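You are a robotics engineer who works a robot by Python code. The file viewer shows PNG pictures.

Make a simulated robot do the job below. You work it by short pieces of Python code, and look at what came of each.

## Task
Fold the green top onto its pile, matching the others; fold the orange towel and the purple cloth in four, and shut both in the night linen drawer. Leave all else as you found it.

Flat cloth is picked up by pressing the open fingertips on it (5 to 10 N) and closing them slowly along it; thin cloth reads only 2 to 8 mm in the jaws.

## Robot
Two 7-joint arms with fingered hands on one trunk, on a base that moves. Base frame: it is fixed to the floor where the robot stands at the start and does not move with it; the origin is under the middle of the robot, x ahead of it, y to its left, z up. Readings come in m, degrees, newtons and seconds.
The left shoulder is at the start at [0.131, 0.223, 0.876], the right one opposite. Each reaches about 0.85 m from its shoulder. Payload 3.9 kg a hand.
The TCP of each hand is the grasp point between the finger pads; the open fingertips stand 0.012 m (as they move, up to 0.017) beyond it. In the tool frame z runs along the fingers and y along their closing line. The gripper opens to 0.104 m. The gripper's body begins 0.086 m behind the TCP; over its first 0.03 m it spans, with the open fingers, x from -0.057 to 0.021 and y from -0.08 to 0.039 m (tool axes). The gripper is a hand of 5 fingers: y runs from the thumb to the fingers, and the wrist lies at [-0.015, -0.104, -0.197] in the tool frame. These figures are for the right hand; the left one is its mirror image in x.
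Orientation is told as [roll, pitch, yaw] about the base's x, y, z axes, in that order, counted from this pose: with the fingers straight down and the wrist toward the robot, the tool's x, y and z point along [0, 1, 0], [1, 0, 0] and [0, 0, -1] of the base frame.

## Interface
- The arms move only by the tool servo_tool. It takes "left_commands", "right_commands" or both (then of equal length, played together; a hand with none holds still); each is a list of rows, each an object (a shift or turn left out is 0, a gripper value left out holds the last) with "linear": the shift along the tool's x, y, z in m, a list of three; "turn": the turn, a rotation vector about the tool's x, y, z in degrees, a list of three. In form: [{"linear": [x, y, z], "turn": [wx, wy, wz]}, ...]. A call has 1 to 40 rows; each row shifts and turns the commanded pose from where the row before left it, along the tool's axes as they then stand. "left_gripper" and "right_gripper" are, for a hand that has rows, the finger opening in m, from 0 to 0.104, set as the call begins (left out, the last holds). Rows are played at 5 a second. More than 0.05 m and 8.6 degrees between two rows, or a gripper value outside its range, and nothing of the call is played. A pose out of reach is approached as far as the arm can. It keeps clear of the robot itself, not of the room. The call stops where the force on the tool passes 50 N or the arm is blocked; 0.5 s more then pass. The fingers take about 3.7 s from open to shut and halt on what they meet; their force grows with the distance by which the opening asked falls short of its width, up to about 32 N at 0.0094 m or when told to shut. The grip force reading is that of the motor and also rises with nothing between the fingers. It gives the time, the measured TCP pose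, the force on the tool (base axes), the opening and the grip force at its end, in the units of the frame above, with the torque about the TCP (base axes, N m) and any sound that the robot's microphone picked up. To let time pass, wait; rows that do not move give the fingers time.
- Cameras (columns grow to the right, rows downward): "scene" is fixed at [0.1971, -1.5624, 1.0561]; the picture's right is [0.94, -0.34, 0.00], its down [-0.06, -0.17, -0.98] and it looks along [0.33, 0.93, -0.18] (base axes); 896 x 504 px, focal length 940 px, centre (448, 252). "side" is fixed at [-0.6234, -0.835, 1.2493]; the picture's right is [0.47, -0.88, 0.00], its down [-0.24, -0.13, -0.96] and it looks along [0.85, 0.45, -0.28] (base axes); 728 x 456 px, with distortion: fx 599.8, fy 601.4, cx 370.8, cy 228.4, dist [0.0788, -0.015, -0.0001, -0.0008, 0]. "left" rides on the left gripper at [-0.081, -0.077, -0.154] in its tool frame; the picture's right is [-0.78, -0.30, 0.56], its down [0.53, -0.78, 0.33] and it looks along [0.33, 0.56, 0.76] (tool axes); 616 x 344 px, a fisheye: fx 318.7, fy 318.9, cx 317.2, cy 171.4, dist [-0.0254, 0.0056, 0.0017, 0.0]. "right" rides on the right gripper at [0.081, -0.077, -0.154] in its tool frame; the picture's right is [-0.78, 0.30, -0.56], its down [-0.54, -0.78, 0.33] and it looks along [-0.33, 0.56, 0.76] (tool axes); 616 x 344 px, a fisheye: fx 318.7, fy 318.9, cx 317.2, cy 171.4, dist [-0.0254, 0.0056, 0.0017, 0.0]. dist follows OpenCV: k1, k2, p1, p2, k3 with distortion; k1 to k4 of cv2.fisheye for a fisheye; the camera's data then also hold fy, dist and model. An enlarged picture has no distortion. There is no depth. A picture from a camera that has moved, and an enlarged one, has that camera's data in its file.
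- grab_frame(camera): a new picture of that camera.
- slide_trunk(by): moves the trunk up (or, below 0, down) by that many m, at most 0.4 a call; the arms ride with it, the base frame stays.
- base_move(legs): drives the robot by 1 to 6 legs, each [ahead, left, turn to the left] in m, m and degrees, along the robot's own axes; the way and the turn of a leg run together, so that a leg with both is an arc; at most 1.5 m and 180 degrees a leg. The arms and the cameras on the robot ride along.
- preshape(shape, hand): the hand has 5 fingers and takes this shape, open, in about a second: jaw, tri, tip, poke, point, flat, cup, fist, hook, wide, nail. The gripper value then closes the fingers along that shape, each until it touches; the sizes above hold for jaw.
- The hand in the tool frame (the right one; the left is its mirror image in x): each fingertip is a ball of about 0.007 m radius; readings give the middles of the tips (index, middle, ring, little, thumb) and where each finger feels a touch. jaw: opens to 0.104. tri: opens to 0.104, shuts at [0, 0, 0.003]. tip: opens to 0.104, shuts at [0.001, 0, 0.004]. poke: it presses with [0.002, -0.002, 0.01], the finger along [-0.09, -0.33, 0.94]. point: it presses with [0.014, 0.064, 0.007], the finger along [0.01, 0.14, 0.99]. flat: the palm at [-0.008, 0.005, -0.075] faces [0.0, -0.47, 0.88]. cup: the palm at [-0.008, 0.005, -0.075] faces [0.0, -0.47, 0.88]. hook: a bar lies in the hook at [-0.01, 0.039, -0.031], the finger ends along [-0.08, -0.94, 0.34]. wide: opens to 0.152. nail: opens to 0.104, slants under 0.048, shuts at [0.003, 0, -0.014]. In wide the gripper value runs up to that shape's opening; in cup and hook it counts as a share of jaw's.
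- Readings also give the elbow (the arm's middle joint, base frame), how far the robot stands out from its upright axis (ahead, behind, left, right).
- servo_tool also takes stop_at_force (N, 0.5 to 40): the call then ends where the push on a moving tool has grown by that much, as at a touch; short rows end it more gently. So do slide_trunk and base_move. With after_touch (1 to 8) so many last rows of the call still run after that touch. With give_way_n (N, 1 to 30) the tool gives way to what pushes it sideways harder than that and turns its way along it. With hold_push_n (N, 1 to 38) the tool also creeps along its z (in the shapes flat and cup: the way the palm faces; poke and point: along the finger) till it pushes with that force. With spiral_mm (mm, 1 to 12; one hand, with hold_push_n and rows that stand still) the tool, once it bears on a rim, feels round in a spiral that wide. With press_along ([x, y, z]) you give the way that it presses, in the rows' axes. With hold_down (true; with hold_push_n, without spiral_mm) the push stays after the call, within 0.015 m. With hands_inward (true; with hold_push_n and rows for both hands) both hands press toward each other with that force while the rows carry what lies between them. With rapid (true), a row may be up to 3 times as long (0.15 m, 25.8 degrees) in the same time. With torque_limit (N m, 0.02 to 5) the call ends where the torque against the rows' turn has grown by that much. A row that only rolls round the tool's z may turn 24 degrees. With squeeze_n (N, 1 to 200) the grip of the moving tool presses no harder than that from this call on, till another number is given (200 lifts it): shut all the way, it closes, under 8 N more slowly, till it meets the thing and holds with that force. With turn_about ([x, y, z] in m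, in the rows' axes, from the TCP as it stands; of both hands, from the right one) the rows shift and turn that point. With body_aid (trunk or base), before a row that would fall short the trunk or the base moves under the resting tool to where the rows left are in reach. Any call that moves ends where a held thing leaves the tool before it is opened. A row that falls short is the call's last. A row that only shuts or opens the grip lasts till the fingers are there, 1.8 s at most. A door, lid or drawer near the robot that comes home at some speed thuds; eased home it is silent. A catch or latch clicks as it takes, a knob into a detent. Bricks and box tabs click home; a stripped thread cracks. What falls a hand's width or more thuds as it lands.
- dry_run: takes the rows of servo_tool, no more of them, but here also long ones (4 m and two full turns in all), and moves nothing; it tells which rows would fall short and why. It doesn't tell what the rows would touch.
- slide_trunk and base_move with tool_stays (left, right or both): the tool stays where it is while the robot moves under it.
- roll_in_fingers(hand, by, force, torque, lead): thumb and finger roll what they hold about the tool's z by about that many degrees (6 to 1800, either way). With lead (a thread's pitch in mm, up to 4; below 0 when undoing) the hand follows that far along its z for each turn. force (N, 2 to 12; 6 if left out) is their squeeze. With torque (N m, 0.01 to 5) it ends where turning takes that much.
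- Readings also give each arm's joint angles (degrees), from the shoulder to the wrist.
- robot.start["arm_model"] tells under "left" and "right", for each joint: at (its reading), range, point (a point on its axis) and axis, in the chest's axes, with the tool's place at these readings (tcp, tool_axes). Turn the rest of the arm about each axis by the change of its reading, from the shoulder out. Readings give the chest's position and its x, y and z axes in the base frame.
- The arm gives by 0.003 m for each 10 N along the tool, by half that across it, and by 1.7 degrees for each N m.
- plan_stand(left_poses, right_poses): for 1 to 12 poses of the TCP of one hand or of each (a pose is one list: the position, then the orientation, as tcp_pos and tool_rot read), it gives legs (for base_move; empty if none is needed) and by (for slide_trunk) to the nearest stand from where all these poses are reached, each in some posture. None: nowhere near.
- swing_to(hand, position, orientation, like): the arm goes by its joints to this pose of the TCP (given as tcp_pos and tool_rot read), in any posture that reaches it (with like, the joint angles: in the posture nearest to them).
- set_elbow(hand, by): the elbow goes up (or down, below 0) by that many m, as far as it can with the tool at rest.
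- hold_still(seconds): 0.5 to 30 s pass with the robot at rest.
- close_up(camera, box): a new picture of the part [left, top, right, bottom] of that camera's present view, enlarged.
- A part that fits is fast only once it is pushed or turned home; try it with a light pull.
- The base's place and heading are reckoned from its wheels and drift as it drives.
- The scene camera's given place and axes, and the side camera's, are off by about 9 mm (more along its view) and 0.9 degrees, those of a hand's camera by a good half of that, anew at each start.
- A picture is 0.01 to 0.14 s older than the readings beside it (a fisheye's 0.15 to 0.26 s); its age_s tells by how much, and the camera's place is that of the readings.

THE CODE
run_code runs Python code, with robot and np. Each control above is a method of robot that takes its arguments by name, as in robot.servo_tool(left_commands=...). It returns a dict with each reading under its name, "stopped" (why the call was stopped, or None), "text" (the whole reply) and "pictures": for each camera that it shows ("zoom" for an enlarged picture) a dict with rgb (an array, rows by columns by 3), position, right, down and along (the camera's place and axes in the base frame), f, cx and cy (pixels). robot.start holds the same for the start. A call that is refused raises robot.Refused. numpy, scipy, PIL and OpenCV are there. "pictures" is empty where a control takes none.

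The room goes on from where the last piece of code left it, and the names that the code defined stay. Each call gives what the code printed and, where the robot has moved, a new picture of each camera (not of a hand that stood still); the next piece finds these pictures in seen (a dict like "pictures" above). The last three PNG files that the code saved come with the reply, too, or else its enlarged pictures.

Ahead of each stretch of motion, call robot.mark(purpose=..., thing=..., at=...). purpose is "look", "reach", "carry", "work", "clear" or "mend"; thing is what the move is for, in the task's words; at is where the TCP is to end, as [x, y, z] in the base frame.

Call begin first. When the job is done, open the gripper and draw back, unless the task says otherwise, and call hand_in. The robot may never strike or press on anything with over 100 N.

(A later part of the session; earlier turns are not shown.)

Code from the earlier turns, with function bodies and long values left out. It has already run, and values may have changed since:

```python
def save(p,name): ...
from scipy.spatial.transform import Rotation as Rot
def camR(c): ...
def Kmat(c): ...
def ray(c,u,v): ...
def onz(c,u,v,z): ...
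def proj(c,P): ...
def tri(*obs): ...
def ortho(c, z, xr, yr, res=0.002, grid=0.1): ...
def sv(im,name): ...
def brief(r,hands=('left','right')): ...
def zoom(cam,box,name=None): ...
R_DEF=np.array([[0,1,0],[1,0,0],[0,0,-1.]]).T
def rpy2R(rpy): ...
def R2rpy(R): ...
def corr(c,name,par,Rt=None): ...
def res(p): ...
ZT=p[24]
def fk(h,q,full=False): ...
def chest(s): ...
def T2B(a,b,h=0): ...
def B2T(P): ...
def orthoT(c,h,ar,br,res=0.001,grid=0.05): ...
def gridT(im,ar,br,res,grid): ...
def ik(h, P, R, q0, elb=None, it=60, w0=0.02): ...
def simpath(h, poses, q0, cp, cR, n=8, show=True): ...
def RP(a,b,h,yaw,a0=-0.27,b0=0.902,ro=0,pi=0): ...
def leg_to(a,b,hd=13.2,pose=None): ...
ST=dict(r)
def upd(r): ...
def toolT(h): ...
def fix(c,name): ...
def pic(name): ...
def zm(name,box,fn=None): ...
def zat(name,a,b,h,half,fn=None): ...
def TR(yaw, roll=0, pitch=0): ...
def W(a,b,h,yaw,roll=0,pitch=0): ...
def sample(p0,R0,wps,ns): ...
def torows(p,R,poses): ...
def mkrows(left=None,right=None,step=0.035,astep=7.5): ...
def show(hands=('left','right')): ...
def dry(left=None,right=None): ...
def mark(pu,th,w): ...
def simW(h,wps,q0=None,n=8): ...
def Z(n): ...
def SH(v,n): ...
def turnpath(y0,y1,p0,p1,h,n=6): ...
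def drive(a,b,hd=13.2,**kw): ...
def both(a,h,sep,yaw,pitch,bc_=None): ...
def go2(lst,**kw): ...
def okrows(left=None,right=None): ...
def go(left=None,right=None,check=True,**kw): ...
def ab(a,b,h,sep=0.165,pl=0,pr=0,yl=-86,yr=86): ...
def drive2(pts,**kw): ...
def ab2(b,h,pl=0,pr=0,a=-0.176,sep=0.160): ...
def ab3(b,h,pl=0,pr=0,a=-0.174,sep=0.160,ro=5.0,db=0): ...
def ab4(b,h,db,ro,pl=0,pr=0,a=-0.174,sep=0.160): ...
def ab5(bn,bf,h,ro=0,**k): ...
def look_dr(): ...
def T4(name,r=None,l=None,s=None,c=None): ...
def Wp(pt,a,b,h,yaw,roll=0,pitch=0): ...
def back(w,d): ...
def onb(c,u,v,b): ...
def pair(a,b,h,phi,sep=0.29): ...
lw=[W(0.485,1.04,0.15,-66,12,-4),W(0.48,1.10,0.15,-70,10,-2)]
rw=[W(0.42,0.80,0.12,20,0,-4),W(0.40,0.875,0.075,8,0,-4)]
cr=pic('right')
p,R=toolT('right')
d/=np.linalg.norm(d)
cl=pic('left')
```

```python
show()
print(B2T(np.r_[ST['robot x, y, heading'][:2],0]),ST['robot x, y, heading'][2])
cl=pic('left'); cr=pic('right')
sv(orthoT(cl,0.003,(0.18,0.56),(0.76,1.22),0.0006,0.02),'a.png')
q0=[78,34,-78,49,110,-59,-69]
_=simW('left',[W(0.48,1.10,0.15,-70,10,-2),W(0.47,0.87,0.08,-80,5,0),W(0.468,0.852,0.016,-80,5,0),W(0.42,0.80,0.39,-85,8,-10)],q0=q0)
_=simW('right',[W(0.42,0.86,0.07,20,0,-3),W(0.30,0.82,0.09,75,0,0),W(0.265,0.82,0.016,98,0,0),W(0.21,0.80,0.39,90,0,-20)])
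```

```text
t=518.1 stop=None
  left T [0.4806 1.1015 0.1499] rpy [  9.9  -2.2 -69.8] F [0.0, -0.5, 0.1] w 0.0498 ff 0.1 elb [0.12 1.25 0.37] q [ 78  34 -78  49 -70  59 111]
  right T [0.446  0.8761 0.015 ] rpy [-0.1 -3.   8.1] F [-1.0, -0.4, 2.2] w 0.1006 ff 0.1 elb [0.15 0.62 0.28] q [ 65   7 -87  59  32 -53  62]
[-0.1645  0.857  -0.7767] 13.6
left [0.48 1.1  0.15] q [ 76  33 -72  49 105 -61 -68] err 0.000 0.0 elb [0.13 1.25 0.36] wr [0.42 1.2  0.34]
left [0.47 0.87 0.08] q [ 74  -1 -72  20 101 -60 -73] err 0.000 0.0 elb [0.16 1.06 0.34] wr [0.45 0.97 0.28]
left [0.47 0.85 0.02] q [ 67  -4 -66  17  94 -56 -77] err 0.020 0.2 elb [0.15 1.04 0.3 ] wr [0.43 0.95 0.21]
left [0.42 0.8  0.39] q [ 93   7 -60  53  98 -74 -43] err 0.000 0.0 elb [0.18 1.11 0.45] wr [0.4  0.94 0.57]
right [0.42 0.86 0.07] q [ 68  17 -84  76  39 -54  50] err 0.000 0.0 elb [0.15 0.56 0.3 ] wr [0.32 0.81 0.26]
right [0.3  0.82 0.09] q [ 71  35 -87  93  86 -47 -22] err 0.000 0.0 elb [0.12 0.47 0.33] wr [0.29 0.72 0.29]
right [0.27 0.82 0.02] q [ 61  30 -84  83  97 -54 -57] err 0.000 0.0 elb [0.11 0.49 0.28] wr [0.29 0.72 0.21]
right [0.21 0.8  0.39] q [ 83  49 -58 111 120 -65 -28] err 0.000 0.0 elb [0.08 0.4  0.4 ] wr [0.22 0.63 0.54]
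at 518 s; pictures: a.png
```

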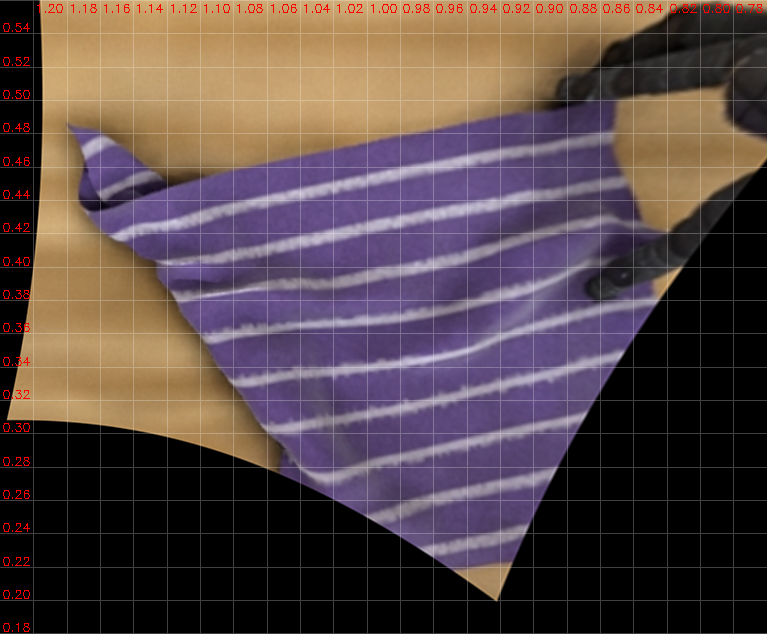

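```python
rw=[W(0.44,0.876,0.06,12,0,-3),W(0.36,0.875,0.10,50,0,-2),W(0.255,0.875,0.09,96,0,0)]
mark('reach','purple cloth',W(0.265,0.82,0.016,0))
go(right=rw[:1],step=0.025,quiet=True)
go(right=rw[1:],rg=0.05,step=0.035,quiet=True)
drive(-0.142,0.80)
w=W(0.468,0.87,0.11,-80,5,0)
def R2rpy(R): return [float(x) for x in Rot.from_matrix(R@R_DEF.T).as_euler('xyz',degrees=True)]
print(R2rpy(toolT('left')[1]),ST['left_tool_rot'])
mark('reach','purple cloth',W(0.47,0.86,0.016,0))
r=upd(robot.swing_to(hand='left',position=[float(x) for x in w[0]],orientation=R2rpy(w[1]),like=[76,10,-75,40,103,-60,-68])); show()
cl=pic('left'); cr=pic('right')
sv(np.hstack([orthoT(cl,0.003,(0.18,0.54),(0.74,1.04),0.0006,0.02),orthoT(cr,0.003,(0.18,0.54),(0.74,1.04),0.0006,0.02)]),'a.png')
```

```text
base [-0.1427  0.7974] 13.0 None
[9.900000000000004, -2.1000000000000094, -57.09999999999999] [9.9, -2.1, -57.1]
t=528.8 stop=None
  left T [0.4682 0.87   0.1104] rpy [  5.1  -0.2 -80.1] F [0.3, -0.7, -0.1] w 0.0498 ff 0.0 elb [0.18 1.11 0.33] q [ 72  19 -73  51  98 -61 -59]
  right T [0.2777 0.8146 0.0884] rpy [-0.2 -0.3 95.6] F [0.4, 0.0, -0.3] w 0.0499 ff 0.0 elb [0.16 0.45 0.33] q [ 72  27 -88  91  95 -52 -40]
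at 529 s; pictures: scene, right, left, side, a.png
```

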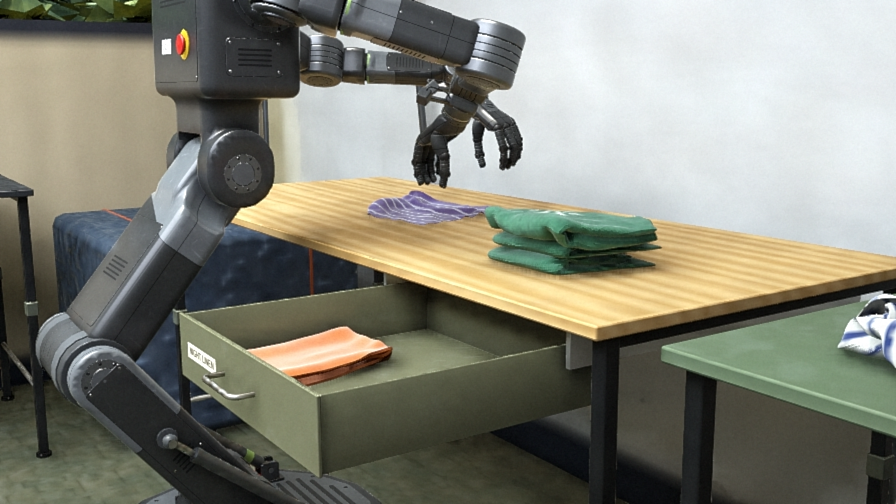

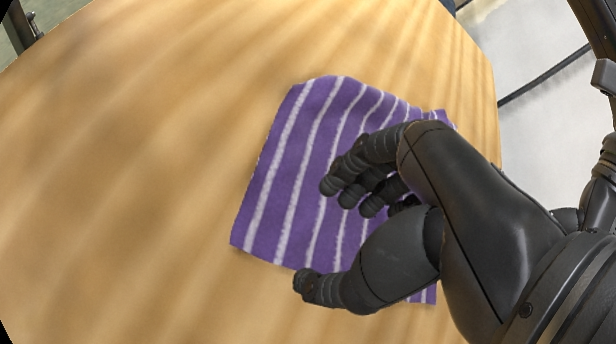

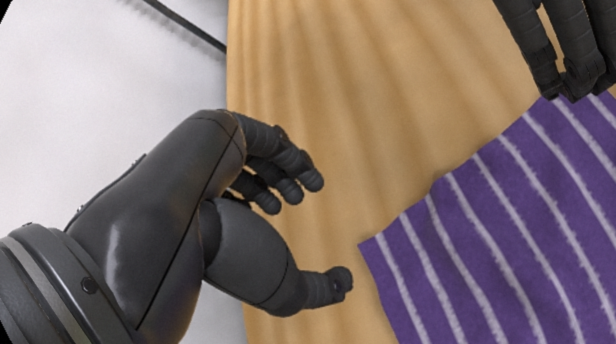

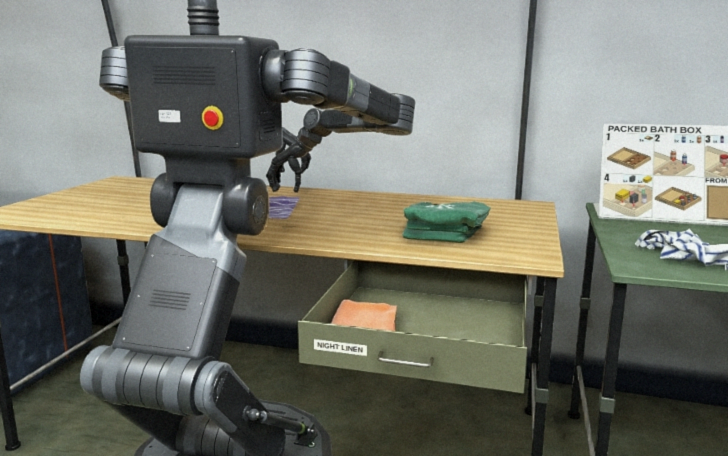

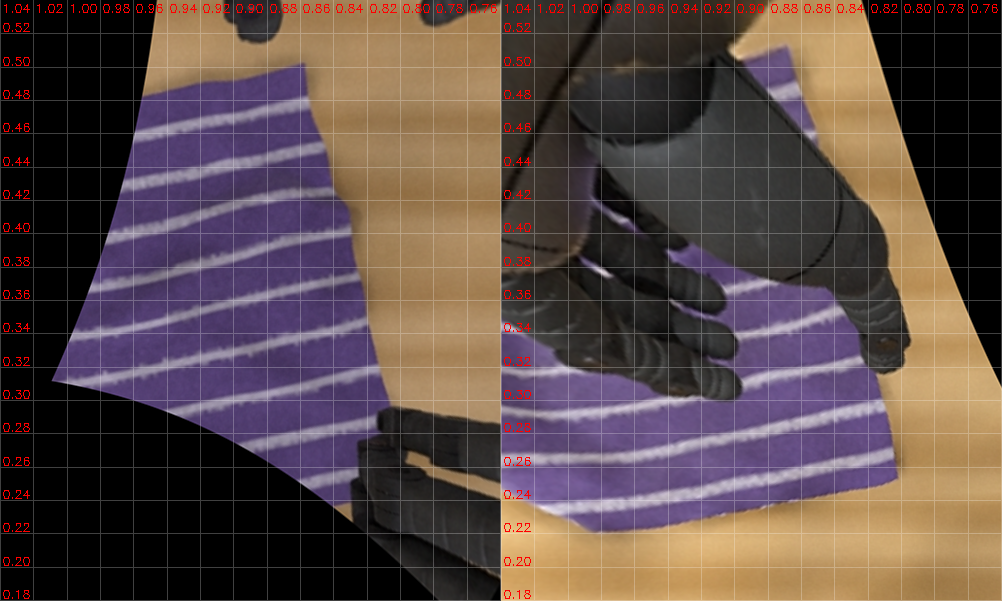

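```python
L=W(0.472,0.884,0.024,-77,2,0); R_=W(0.270,0.838,0.024,102,0,0)
mark('reach','purple cloth',R_)
go(left=[L],right=[R_],lg=0.034,rg=0.034,step=0.018)
upd(robot.servo_tool(left_commands=Z(7),right_commands=Z(7),hold_push_n=7)); show()
z0l=zm('left',[260,160,400,300]);z0r=zm('right',[240,160,380,300])
upd(robot.servo_tool(left_commands=SH([0,0,0.002],7)+Z(3),right_commands=SH([0,0,0.002],7)+Z(3),left_gripper=0,right_gripper=0,hold_push_n=7)); show()
z1=zm('left',[260,160,400,300]);z2=zm('right',[240,160,380,300])
sv(np.hstack([z0l['rgb'],z0r['rgb']]).astype(np.uint8),'a.png')
sv(np.hstack([z1['rgb'],z2['rgb']]).astype(np.uint8),'b.png')
```

```text
t=530.3 stop=None
  left T [0.4715 0.8842 0.0232] rpy [  1.7   0.2 -76.8] F [-0.1, -0.5, 0.2] w 0.0336 ff 0.1 elb [0.17 1.07 0.3 ] q [ 66  11 -70  32  99 -59 -71]
  right T [0.2702 0.8377 0.0238] rpy [  0.2  -0.1 101.8] F [-0.1, 0.3, -0.1] w 0.034 ff 0.0 elb [0.15 0.48 0.29] q [ 65  20 -89  81  95 -52 -51]
t=532.3 stop=None
  left T [0.4716 0.8831 0.0156] rpy [  1.8  -0.2 -76.8] F [-0.3, -0.2, 7.1] w 0.0347 ff 0.1 elb [0.17 1.06 0.3 ] q [ 66  10 -69  28 100 -59 -74]
  right T [0.2702 0.8384 0.0156] rpy [  0.1  -0.1 101.7] F [-0.4, -0.5, 8.7] w 0.0327 ff 0.1 elb [0.15 0.49 0.29] q [ 64  19 -89  80  95 -51 -52]
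t=536.4 stop=None
  left T [0.4725 0.883  0.016 ] rpy [  1.8   0.  -76.8] F [-0.5, -0.5, 7.5] w 0.0 ff 31.7 elb [0.17 1.06 0.3 ] q [ 66   9 -68  28 100 -59 -74]
  right T [0.2699 0.8389 0.0155] rpy [ -0.1  -0.2 101.7] F [0.4, -0.9, 7.5] w 0.0 ff 31.7 elb [0.15 0.49 0.28] q [ 64  19 -89  80  95 -51 -52]
at 536 s; pictures: scene, right, left, side, a.png, b.png
```

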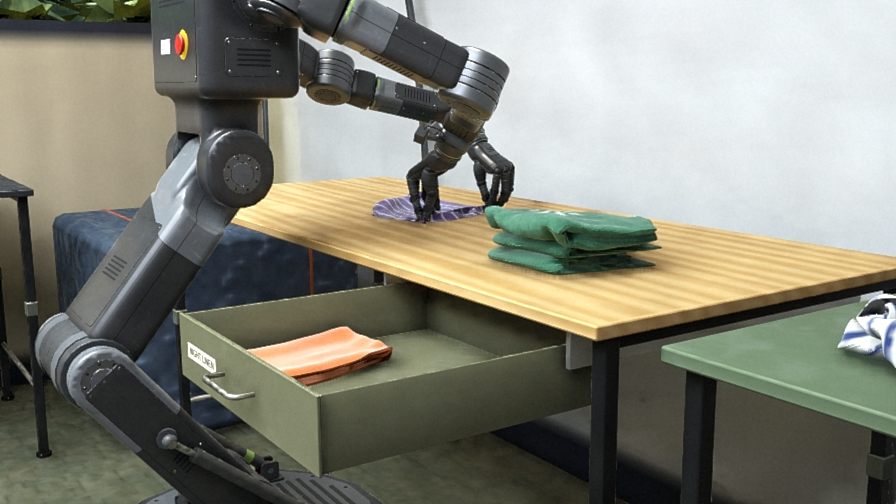

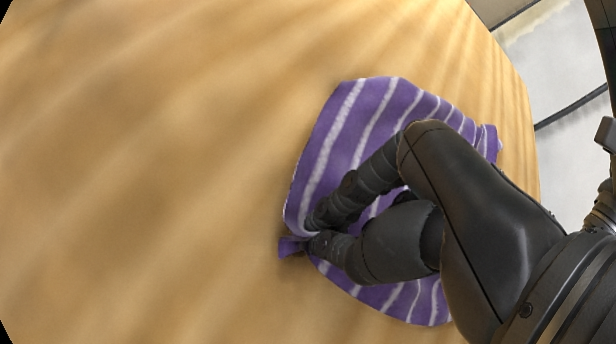

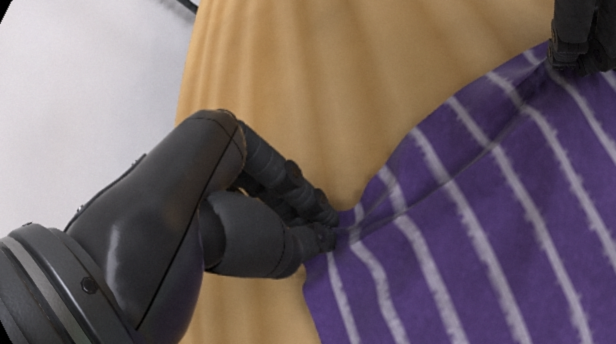

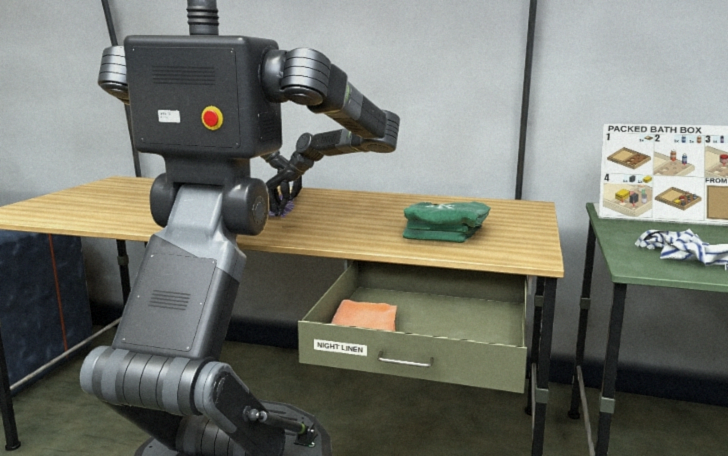

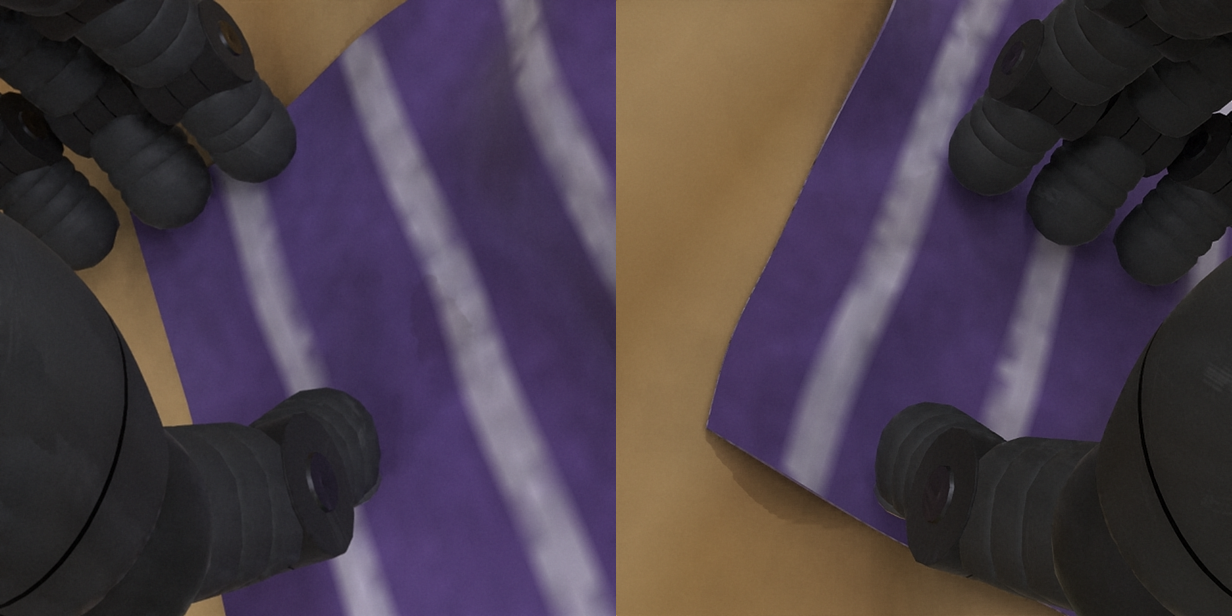

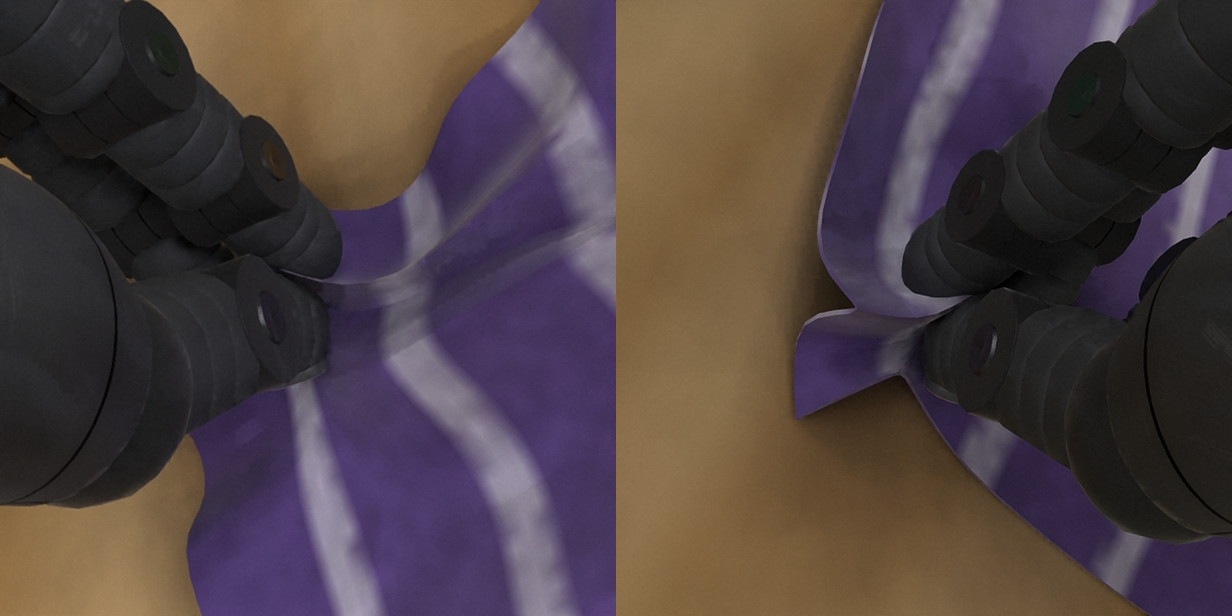

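```python
def abp(a,b,h,phi=0,pl=0,pr=0,sep=0.207,dh=0,rl=2):
    c,s=np.cos(np.radians(phi)),np.sin(np.radians(phi))
    return W(a+sep/2*c,b+sep/2*s,h+dh/2,-90+phi,rl,pl),W(a-sep/2*c,b-sep/2*s,h-dh/2,90+phi,0,pr)
P=[abp(0.371,0.862,0.05,12),abp(0.355,0.85,0.18,8,0,-3),abp(0.33,0.80,0.32,4,-3,-8),abp(0.32,0.74,0.405,2,-6,-12)]
mark('work','purple cloth',P[-1][1])
go2(P[:1],step=0.012,quiet=True)
go2(P[1:],step=0.026)
upd(robot.hold_still(seconds=1.0))
zc=zat('scene',0.32,0.75,0.2,0.42,'a.png')
zs=zat('side',0.32,0.75,0.2,0.38,'b.png')
```

```text
t=542.1 stop=None
  left T [0.4221 0.7424 0.4049] rpy [  2.1  -5.9 -87.6] F [0.0, -0.4, -0.3] w 0.0 ff 32.0 elb [0.2  1.04 0.47] q [ 97   5 -63  48 103 -82 -43]
  right T [0.218  0.7351 0.4049] rpy [  0.3 -12.   92. ] F [0.5, 0.0, -0.7] w 0.0 ff 32.0 elb [0.11 0.35 0.44] q [ 92  46 -63 110 121 -71 -24]
at 544 s; pictures: scene, right, left, side, a.png, b.png
```

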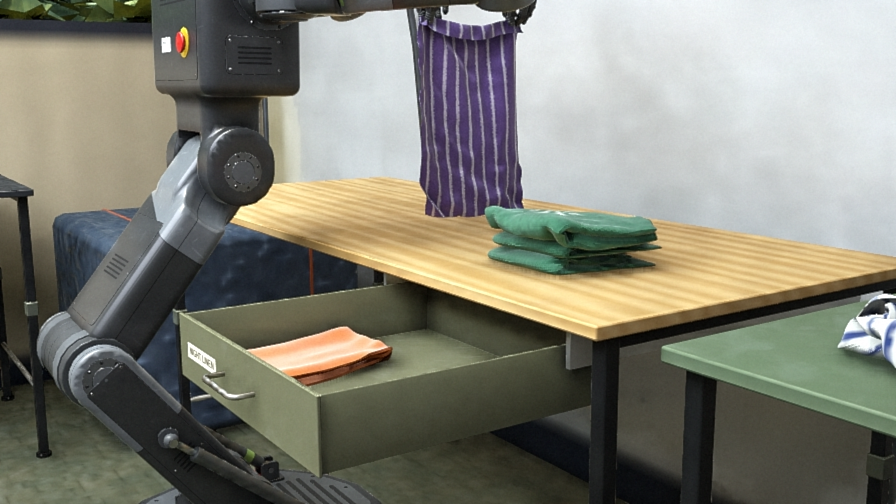

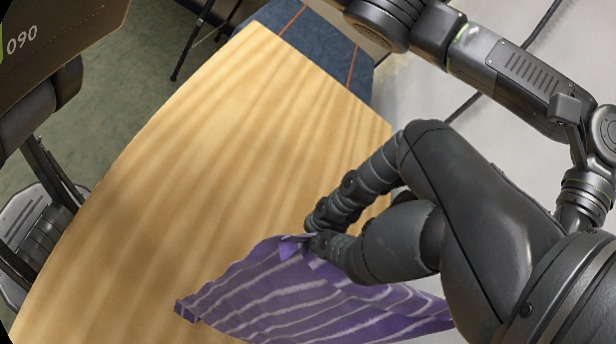

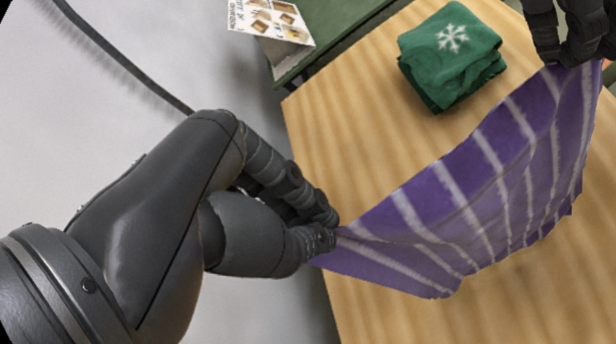

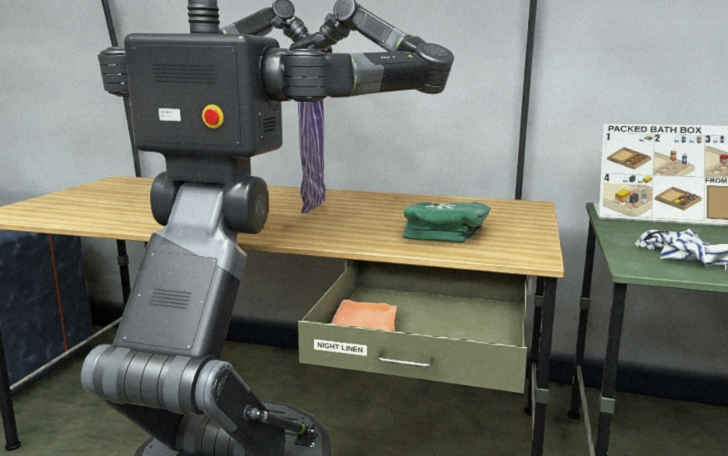

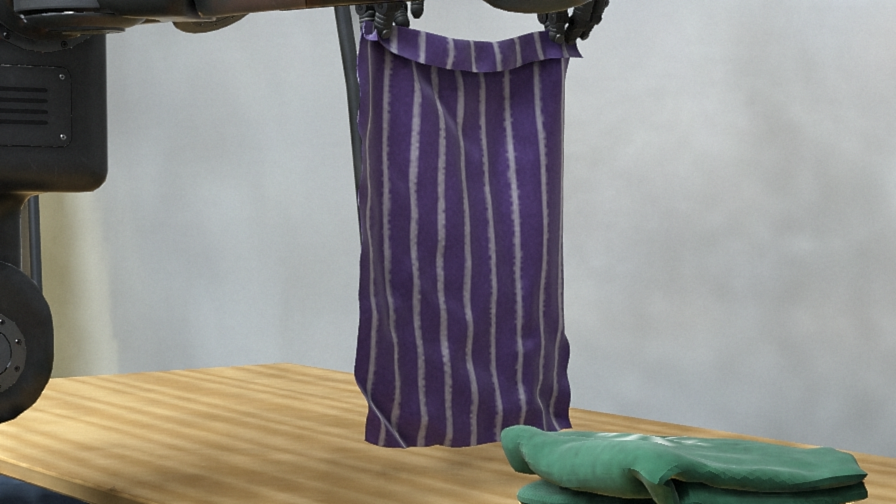

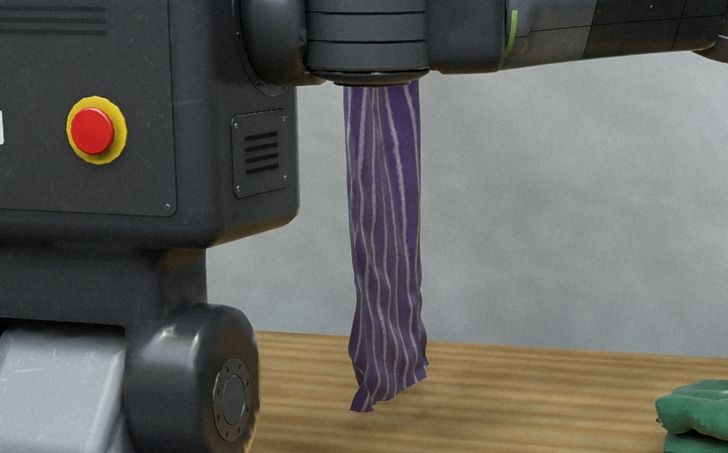

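```python
for nm,ob in dict(near=[(zc,365,441),(zs,351,410)],far=[(zc,571,428),(zs,426,377)]).items():
    t=tri(*ob); print(nm,B2T(t[0]),t[1])
P=[abp(0.32,0.70,0.385,0,-8,-10,sep=0.213),abp(0.32,0.69,0.36,0,-8,-10,sep=0.213),abp(0.32,0.73,0.325,0,-6,-10,sep=0.213),abp(0.32,0.86,0.30,0,-2,-8,sep=0.213),abp(0.32,1.02,0.175,0,0,-5,sep=0.213)]
print(okrows([p[0] for p in P],[p[1] for p in P]))
_=simW('left',[p[0] for p in P]);_=simW('right',[p[1] for p in P])
```

```text
near [0.2111 0.7252 0.0348] [0.0, 0.0]
far [0.4462 0.7266 0.022 ] [0.0072, 0.0072]
True
left [0.43 0.7  0.38] q [ 96  -2 -63  38 104 -79 -49] err 0.000 0.0 elb [0.2  0.99 0.47] wr [0.43 0.83 0.57]
left [0.43 0.69 0.36] q [ 93  -3 -64  39 103 -77 -50] err 0.000 0.0 elb [0.2  0.99 0.45] wr [0.43 0.82 0.54]
left [0.43 0.73 0.33] q [ 89   4 -65  48 102 -77 -49] err 0.000 0.0 elb [0.2  1.03 0.43] wr [0.43 0.85 0.51]
left [0.43 0.86 0.3 ] q [ 86  21 -65  59 103 -82 -53] err 0.000 0.0 elb [0.19 1.12 0.41] wr [0.43 0.97 0.49]
left [0.43 1.02 0.17] q [ 74  36 -65  57 105 -81 -74] err 0.000 0.0 elb [0.14 1.2  0.36] wr [0.43 1.12 0.37]
right [0.21 0.7  0.38] q [ 87  52 -59 113 119 -73 -25] err 0.000 0.0 elb [0.09 0.33 0.43] wr [0.23 0.56 0.56]
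right [0.21 0.69 0.36] q [ 81  53 -57 115 117 -73 -28] err 0.000 0.0 elb [0.08 0.32 0.41] wr [0.23 0.55 0.54]
right [0.21 0.73 0.33] q [ 78  48 -60 117 110 -68 -24] err 0.000 0.0 elb [0.1  0.34 0.39] wr [0.23 0.59 0.5 ]
right [0.21 0.86 0.3 ] q [ 81  27 -69 111  94 -64  -8] err 0.000 0.0 elb [0.17 0.45 0.39] wr [0.23 0.73 0.48]
right [0.21 1.02 0.17] q [ 74  -1 -83  87  76 -54  -6] err 0.000 0.0 elb [0.19 0.6  0.34] wr [0.23 0.9  0.36]
at 546 s; pictures: scene, side
```

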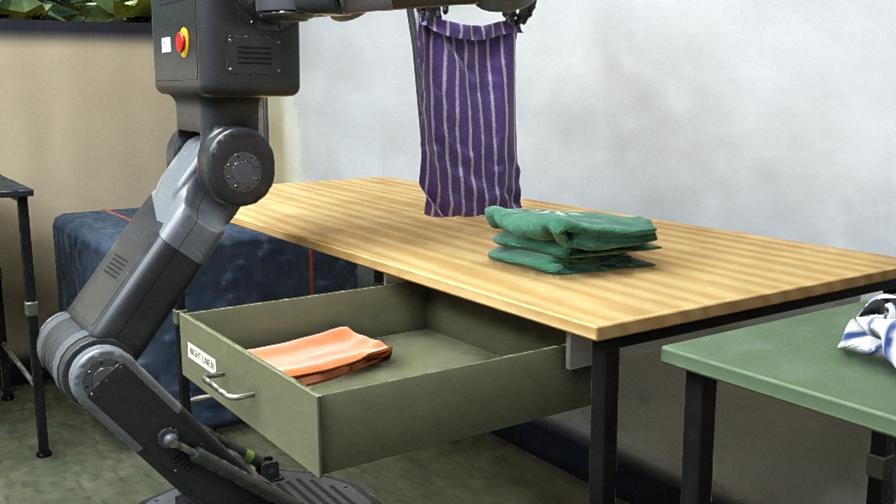

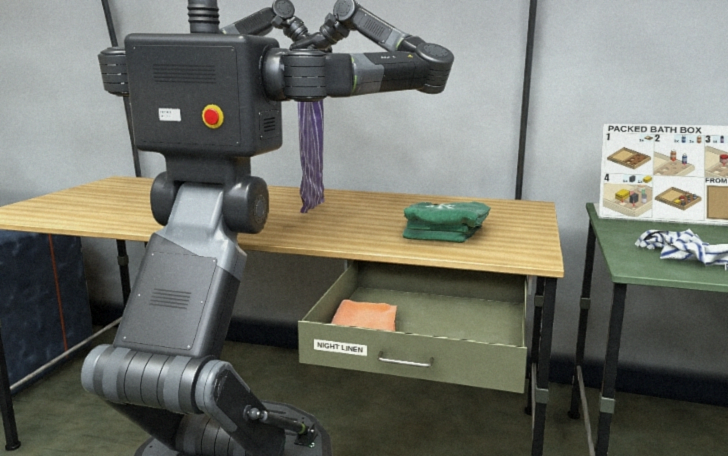

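```python
S=0.213
P=[abp(0.32,0.705,0.392,0,-8,-10,sep=S),abp(0.32,0.705,0.368,0,-8,-10,sep=S),abp(0.32,0.745,0.338,0,-6,-10,sep=S),abp(0.32,0.86,0.32,0,-2,-8,sep=S)]
mark('work','purple cloth',abp(0.32,0.80,0.02)[1])
go2(P,step=0.02)
cr=pic('right');cl=pic('left')
o=np.hstack([orthoT(cl,0.003,(0.14,0.50),(0.68,1.0),0.0007,0.02),orthoT(cr,0.003,(0.14,0.50),(0.68,1.0),0.0007,0.02)]); sv(o,'a.png')
zc=zat('scene',0.32,0.80,0.04,0.2,'b.png')
zs=zat('side',0.32,0.80,0.04,0.18,'c.png')
```

```text
t=549.1 stop=None
  left T [0.4263 0.8612 0.3201] rpy [  1.8  -2.2 -90.1] F [0.0, -0.5, 0.1] w 0.0 ff 32.1 elb [0.19 1.12 0.41] q [ 88  21 -62  59 103 -85 -51]
  right T [0.2134 0.861  0.3202] rpy [-0.1 -8.1 89.8] F [0.0, 0.5, -0.3] w 0.0 ff 32.1 elb [0.17 0.44 0.42] q [ 90  28 -74 111 100 -60  -7]
at 550 s; pictures: scene, right, left, side, a.png, b.png, c.png
```

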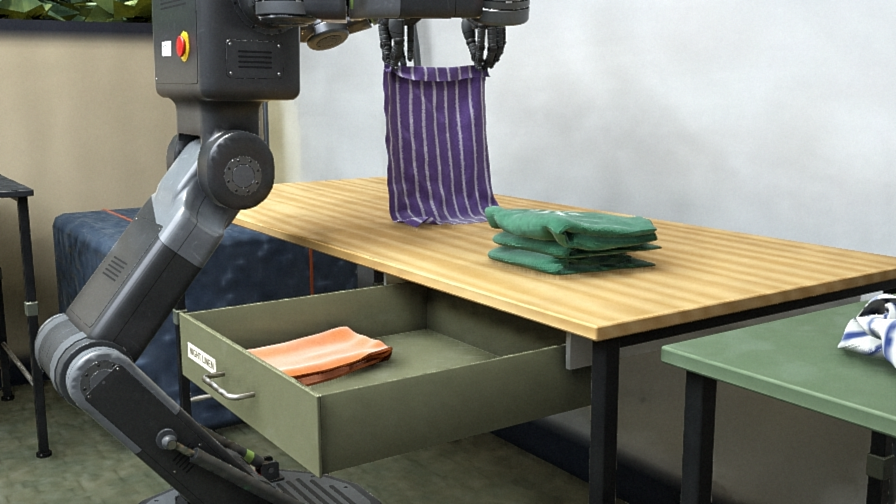

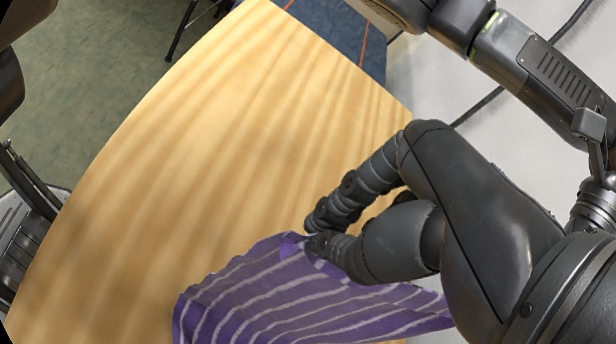

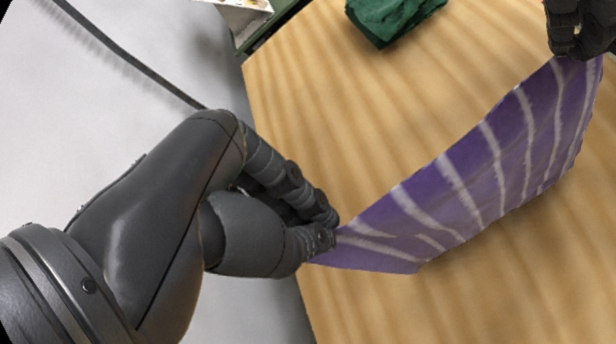

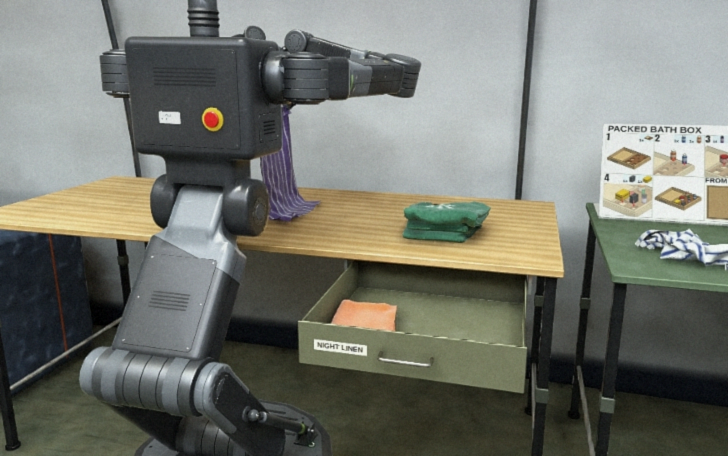

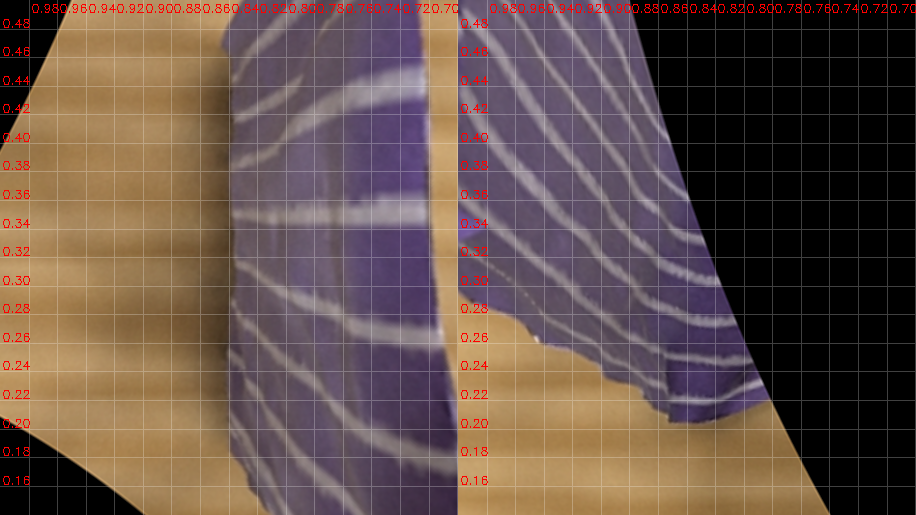

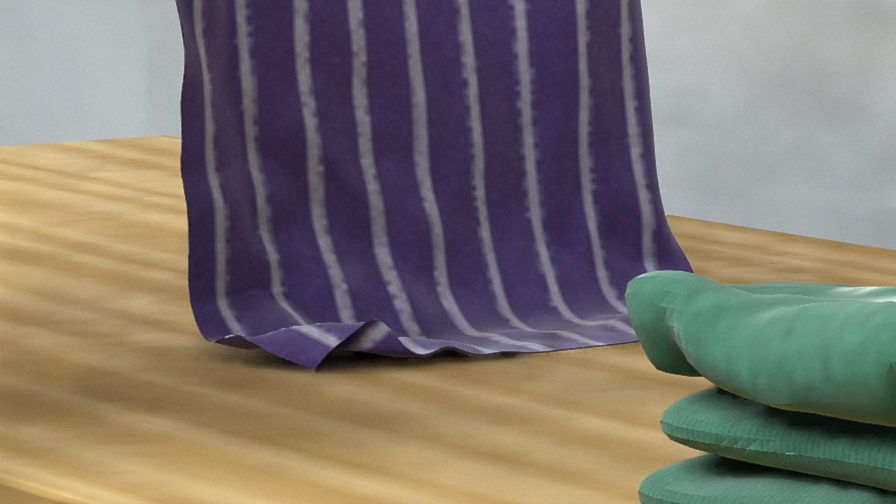

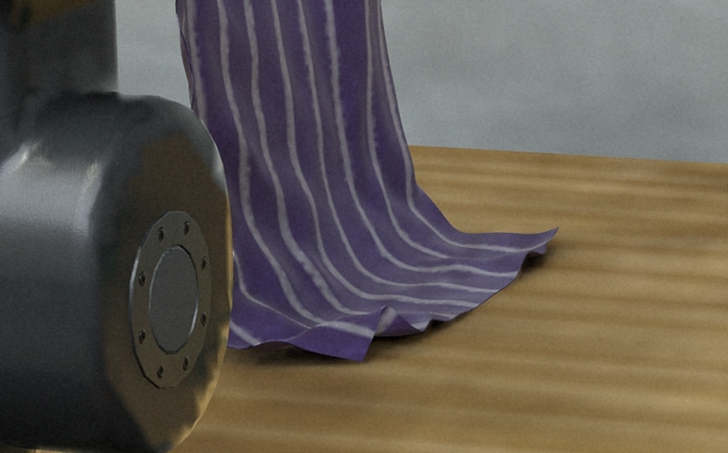

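```python
t=tri((zc,316,370),(zs,363,360)); print(B2T(t[0]),t[1]); print(B2T(onz(zs,558,228,ZT+0.012)))
P=[abp(0.32,0.94,0.245,0,-1,-6,sep=S),abp(0.32,1.005,0.175,0,0,-5,sep=S),abp(0.32,0.965,0.16,0,0,-3,sep=S),abp(0.32,0.895,0.09,0,0,0,sep=S)]
go2(P,step=0.02)
cr=pic('right');cl=pic('left')
o=np.hstack([orthoT(cl,0.003,(0.16,0.50),(0.72,1.04),0.0007,0.02),orthoT(cr,0.003,(0.16,0.50),(0.72,1.04),0.0007,0.02)]); sv(o,'a.png')
zc=zat('scene',0.32,0.85,0.04,0.2,'b.png')
```

```text
[0.2269 0.7646 0.0007] [0.0003, 0.0003]
[0.4636 0.7501 0.012 ]
t=555.5 stop=None
  left T [0.4284 0.895  0.0895] rpy [  2.5  -0.1 -90.1] F [-0.3, -0.4, -0.1] w 0.0 ff 31.7 elb [0.16 1.13 0.31] q [ 67  22 -66  56  97 -70 -68]
  right T [0.2131 0.8953 0.0898] rpy [ 0.3  0.2 90. ] F [0.2, 0.2, -0.5] w 0.0 ff 31.7 elb [0.18 0.5  0.33] q [ 74  18 -95 100  78 -46  -9]
at 556 s; pictures: scene, right, left, side, a.png, b.png
```

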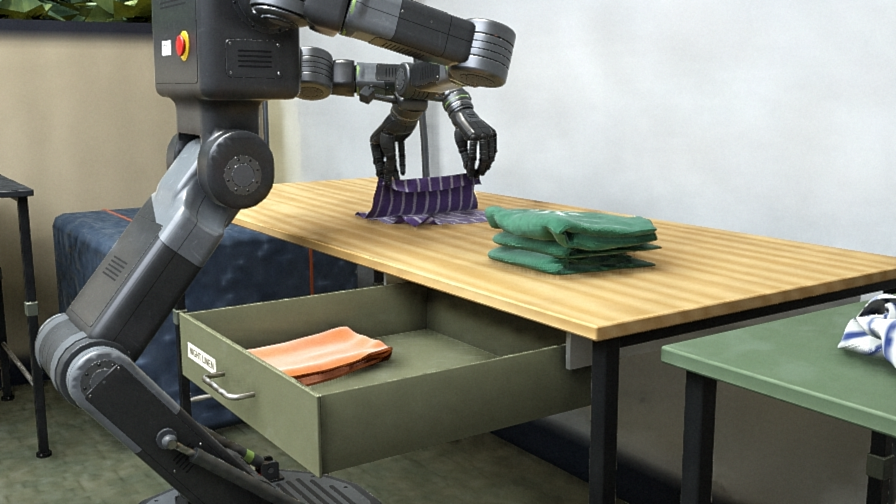

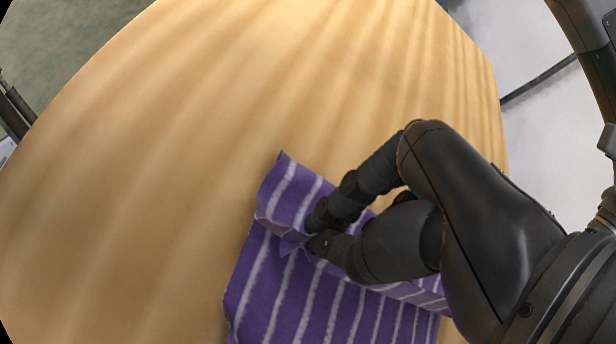

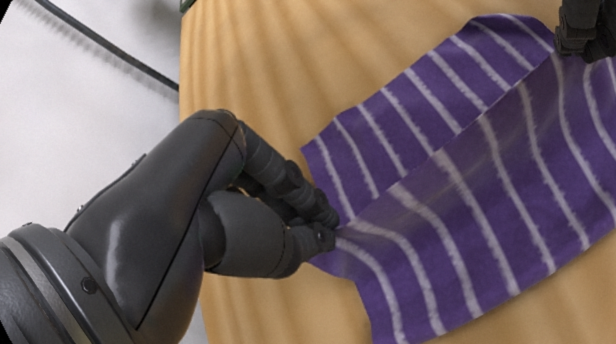

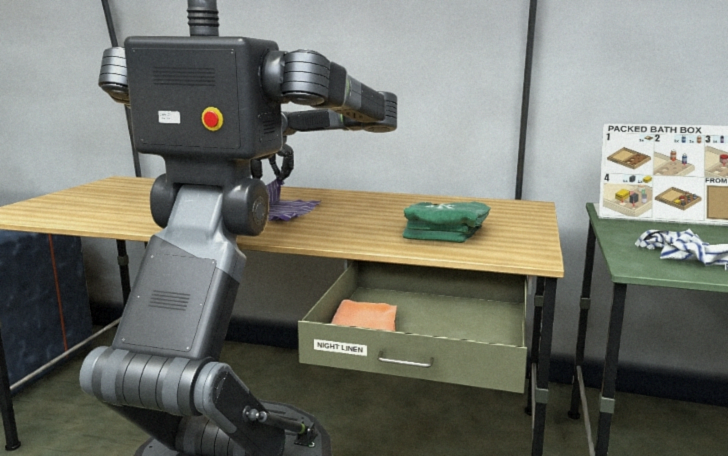

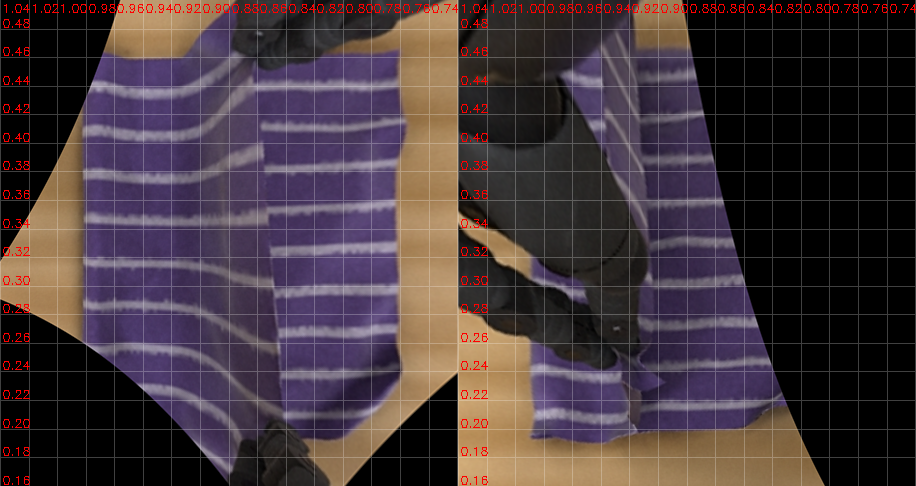

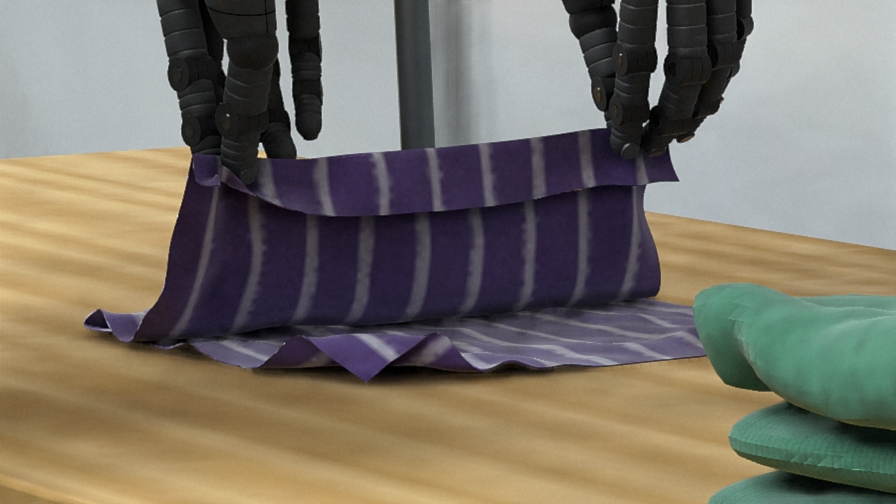

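```python
P=[abp(0.325,0.855,0.062,0,-14,14,sep=S),abp(0.327,0.812,0.047,0,-28,28,sep=S),abp(0.327,0.816,0.032,0,-28,28,sep=S),abp(0.327,0.822,0.022,0,-20,20,sep=S)]
go2(P,step=0.012,astep=5)
cr=pic('right');cl=pic('left')
o=np.hstack([orthoT(cl,0.004,(0.16,0.50),(0.72,1.04),0.0007,0.02),orthoT(cr,0.004,(0.16,0.50),(0.72,1.04),0.0007,0.02)]); sv(o,'a.png')
zc=zat('scene',0.32,0.82,0.03,0.18,'b.png')
zs=zat('side',0.33,0.80,0.03,0.15,'c.png')
```

```text
t=558.8 stop=None
  left T [0.4336 0.8219 0.0221] rpy [  1.7 -20.1 -89.9] F [-1.0, -0.7, 0.6] w 0.0 ff 32.0 elb [0.16 1.05 0.26] q [ 59   8 -53  28 108 -68 -95]
  right T [0.2212 0.8211 0.0223] rpy [-0.3 20.1 90.1] F [0.6, 0.2, 0.2] w 0.0 ff 32.3 elb [0.18 0.51 0.34] q [  76   16 -105   95   75  -56   -8]
at 559 s; pictures: scene, right, left, side, a.png, b.png, c.png
```

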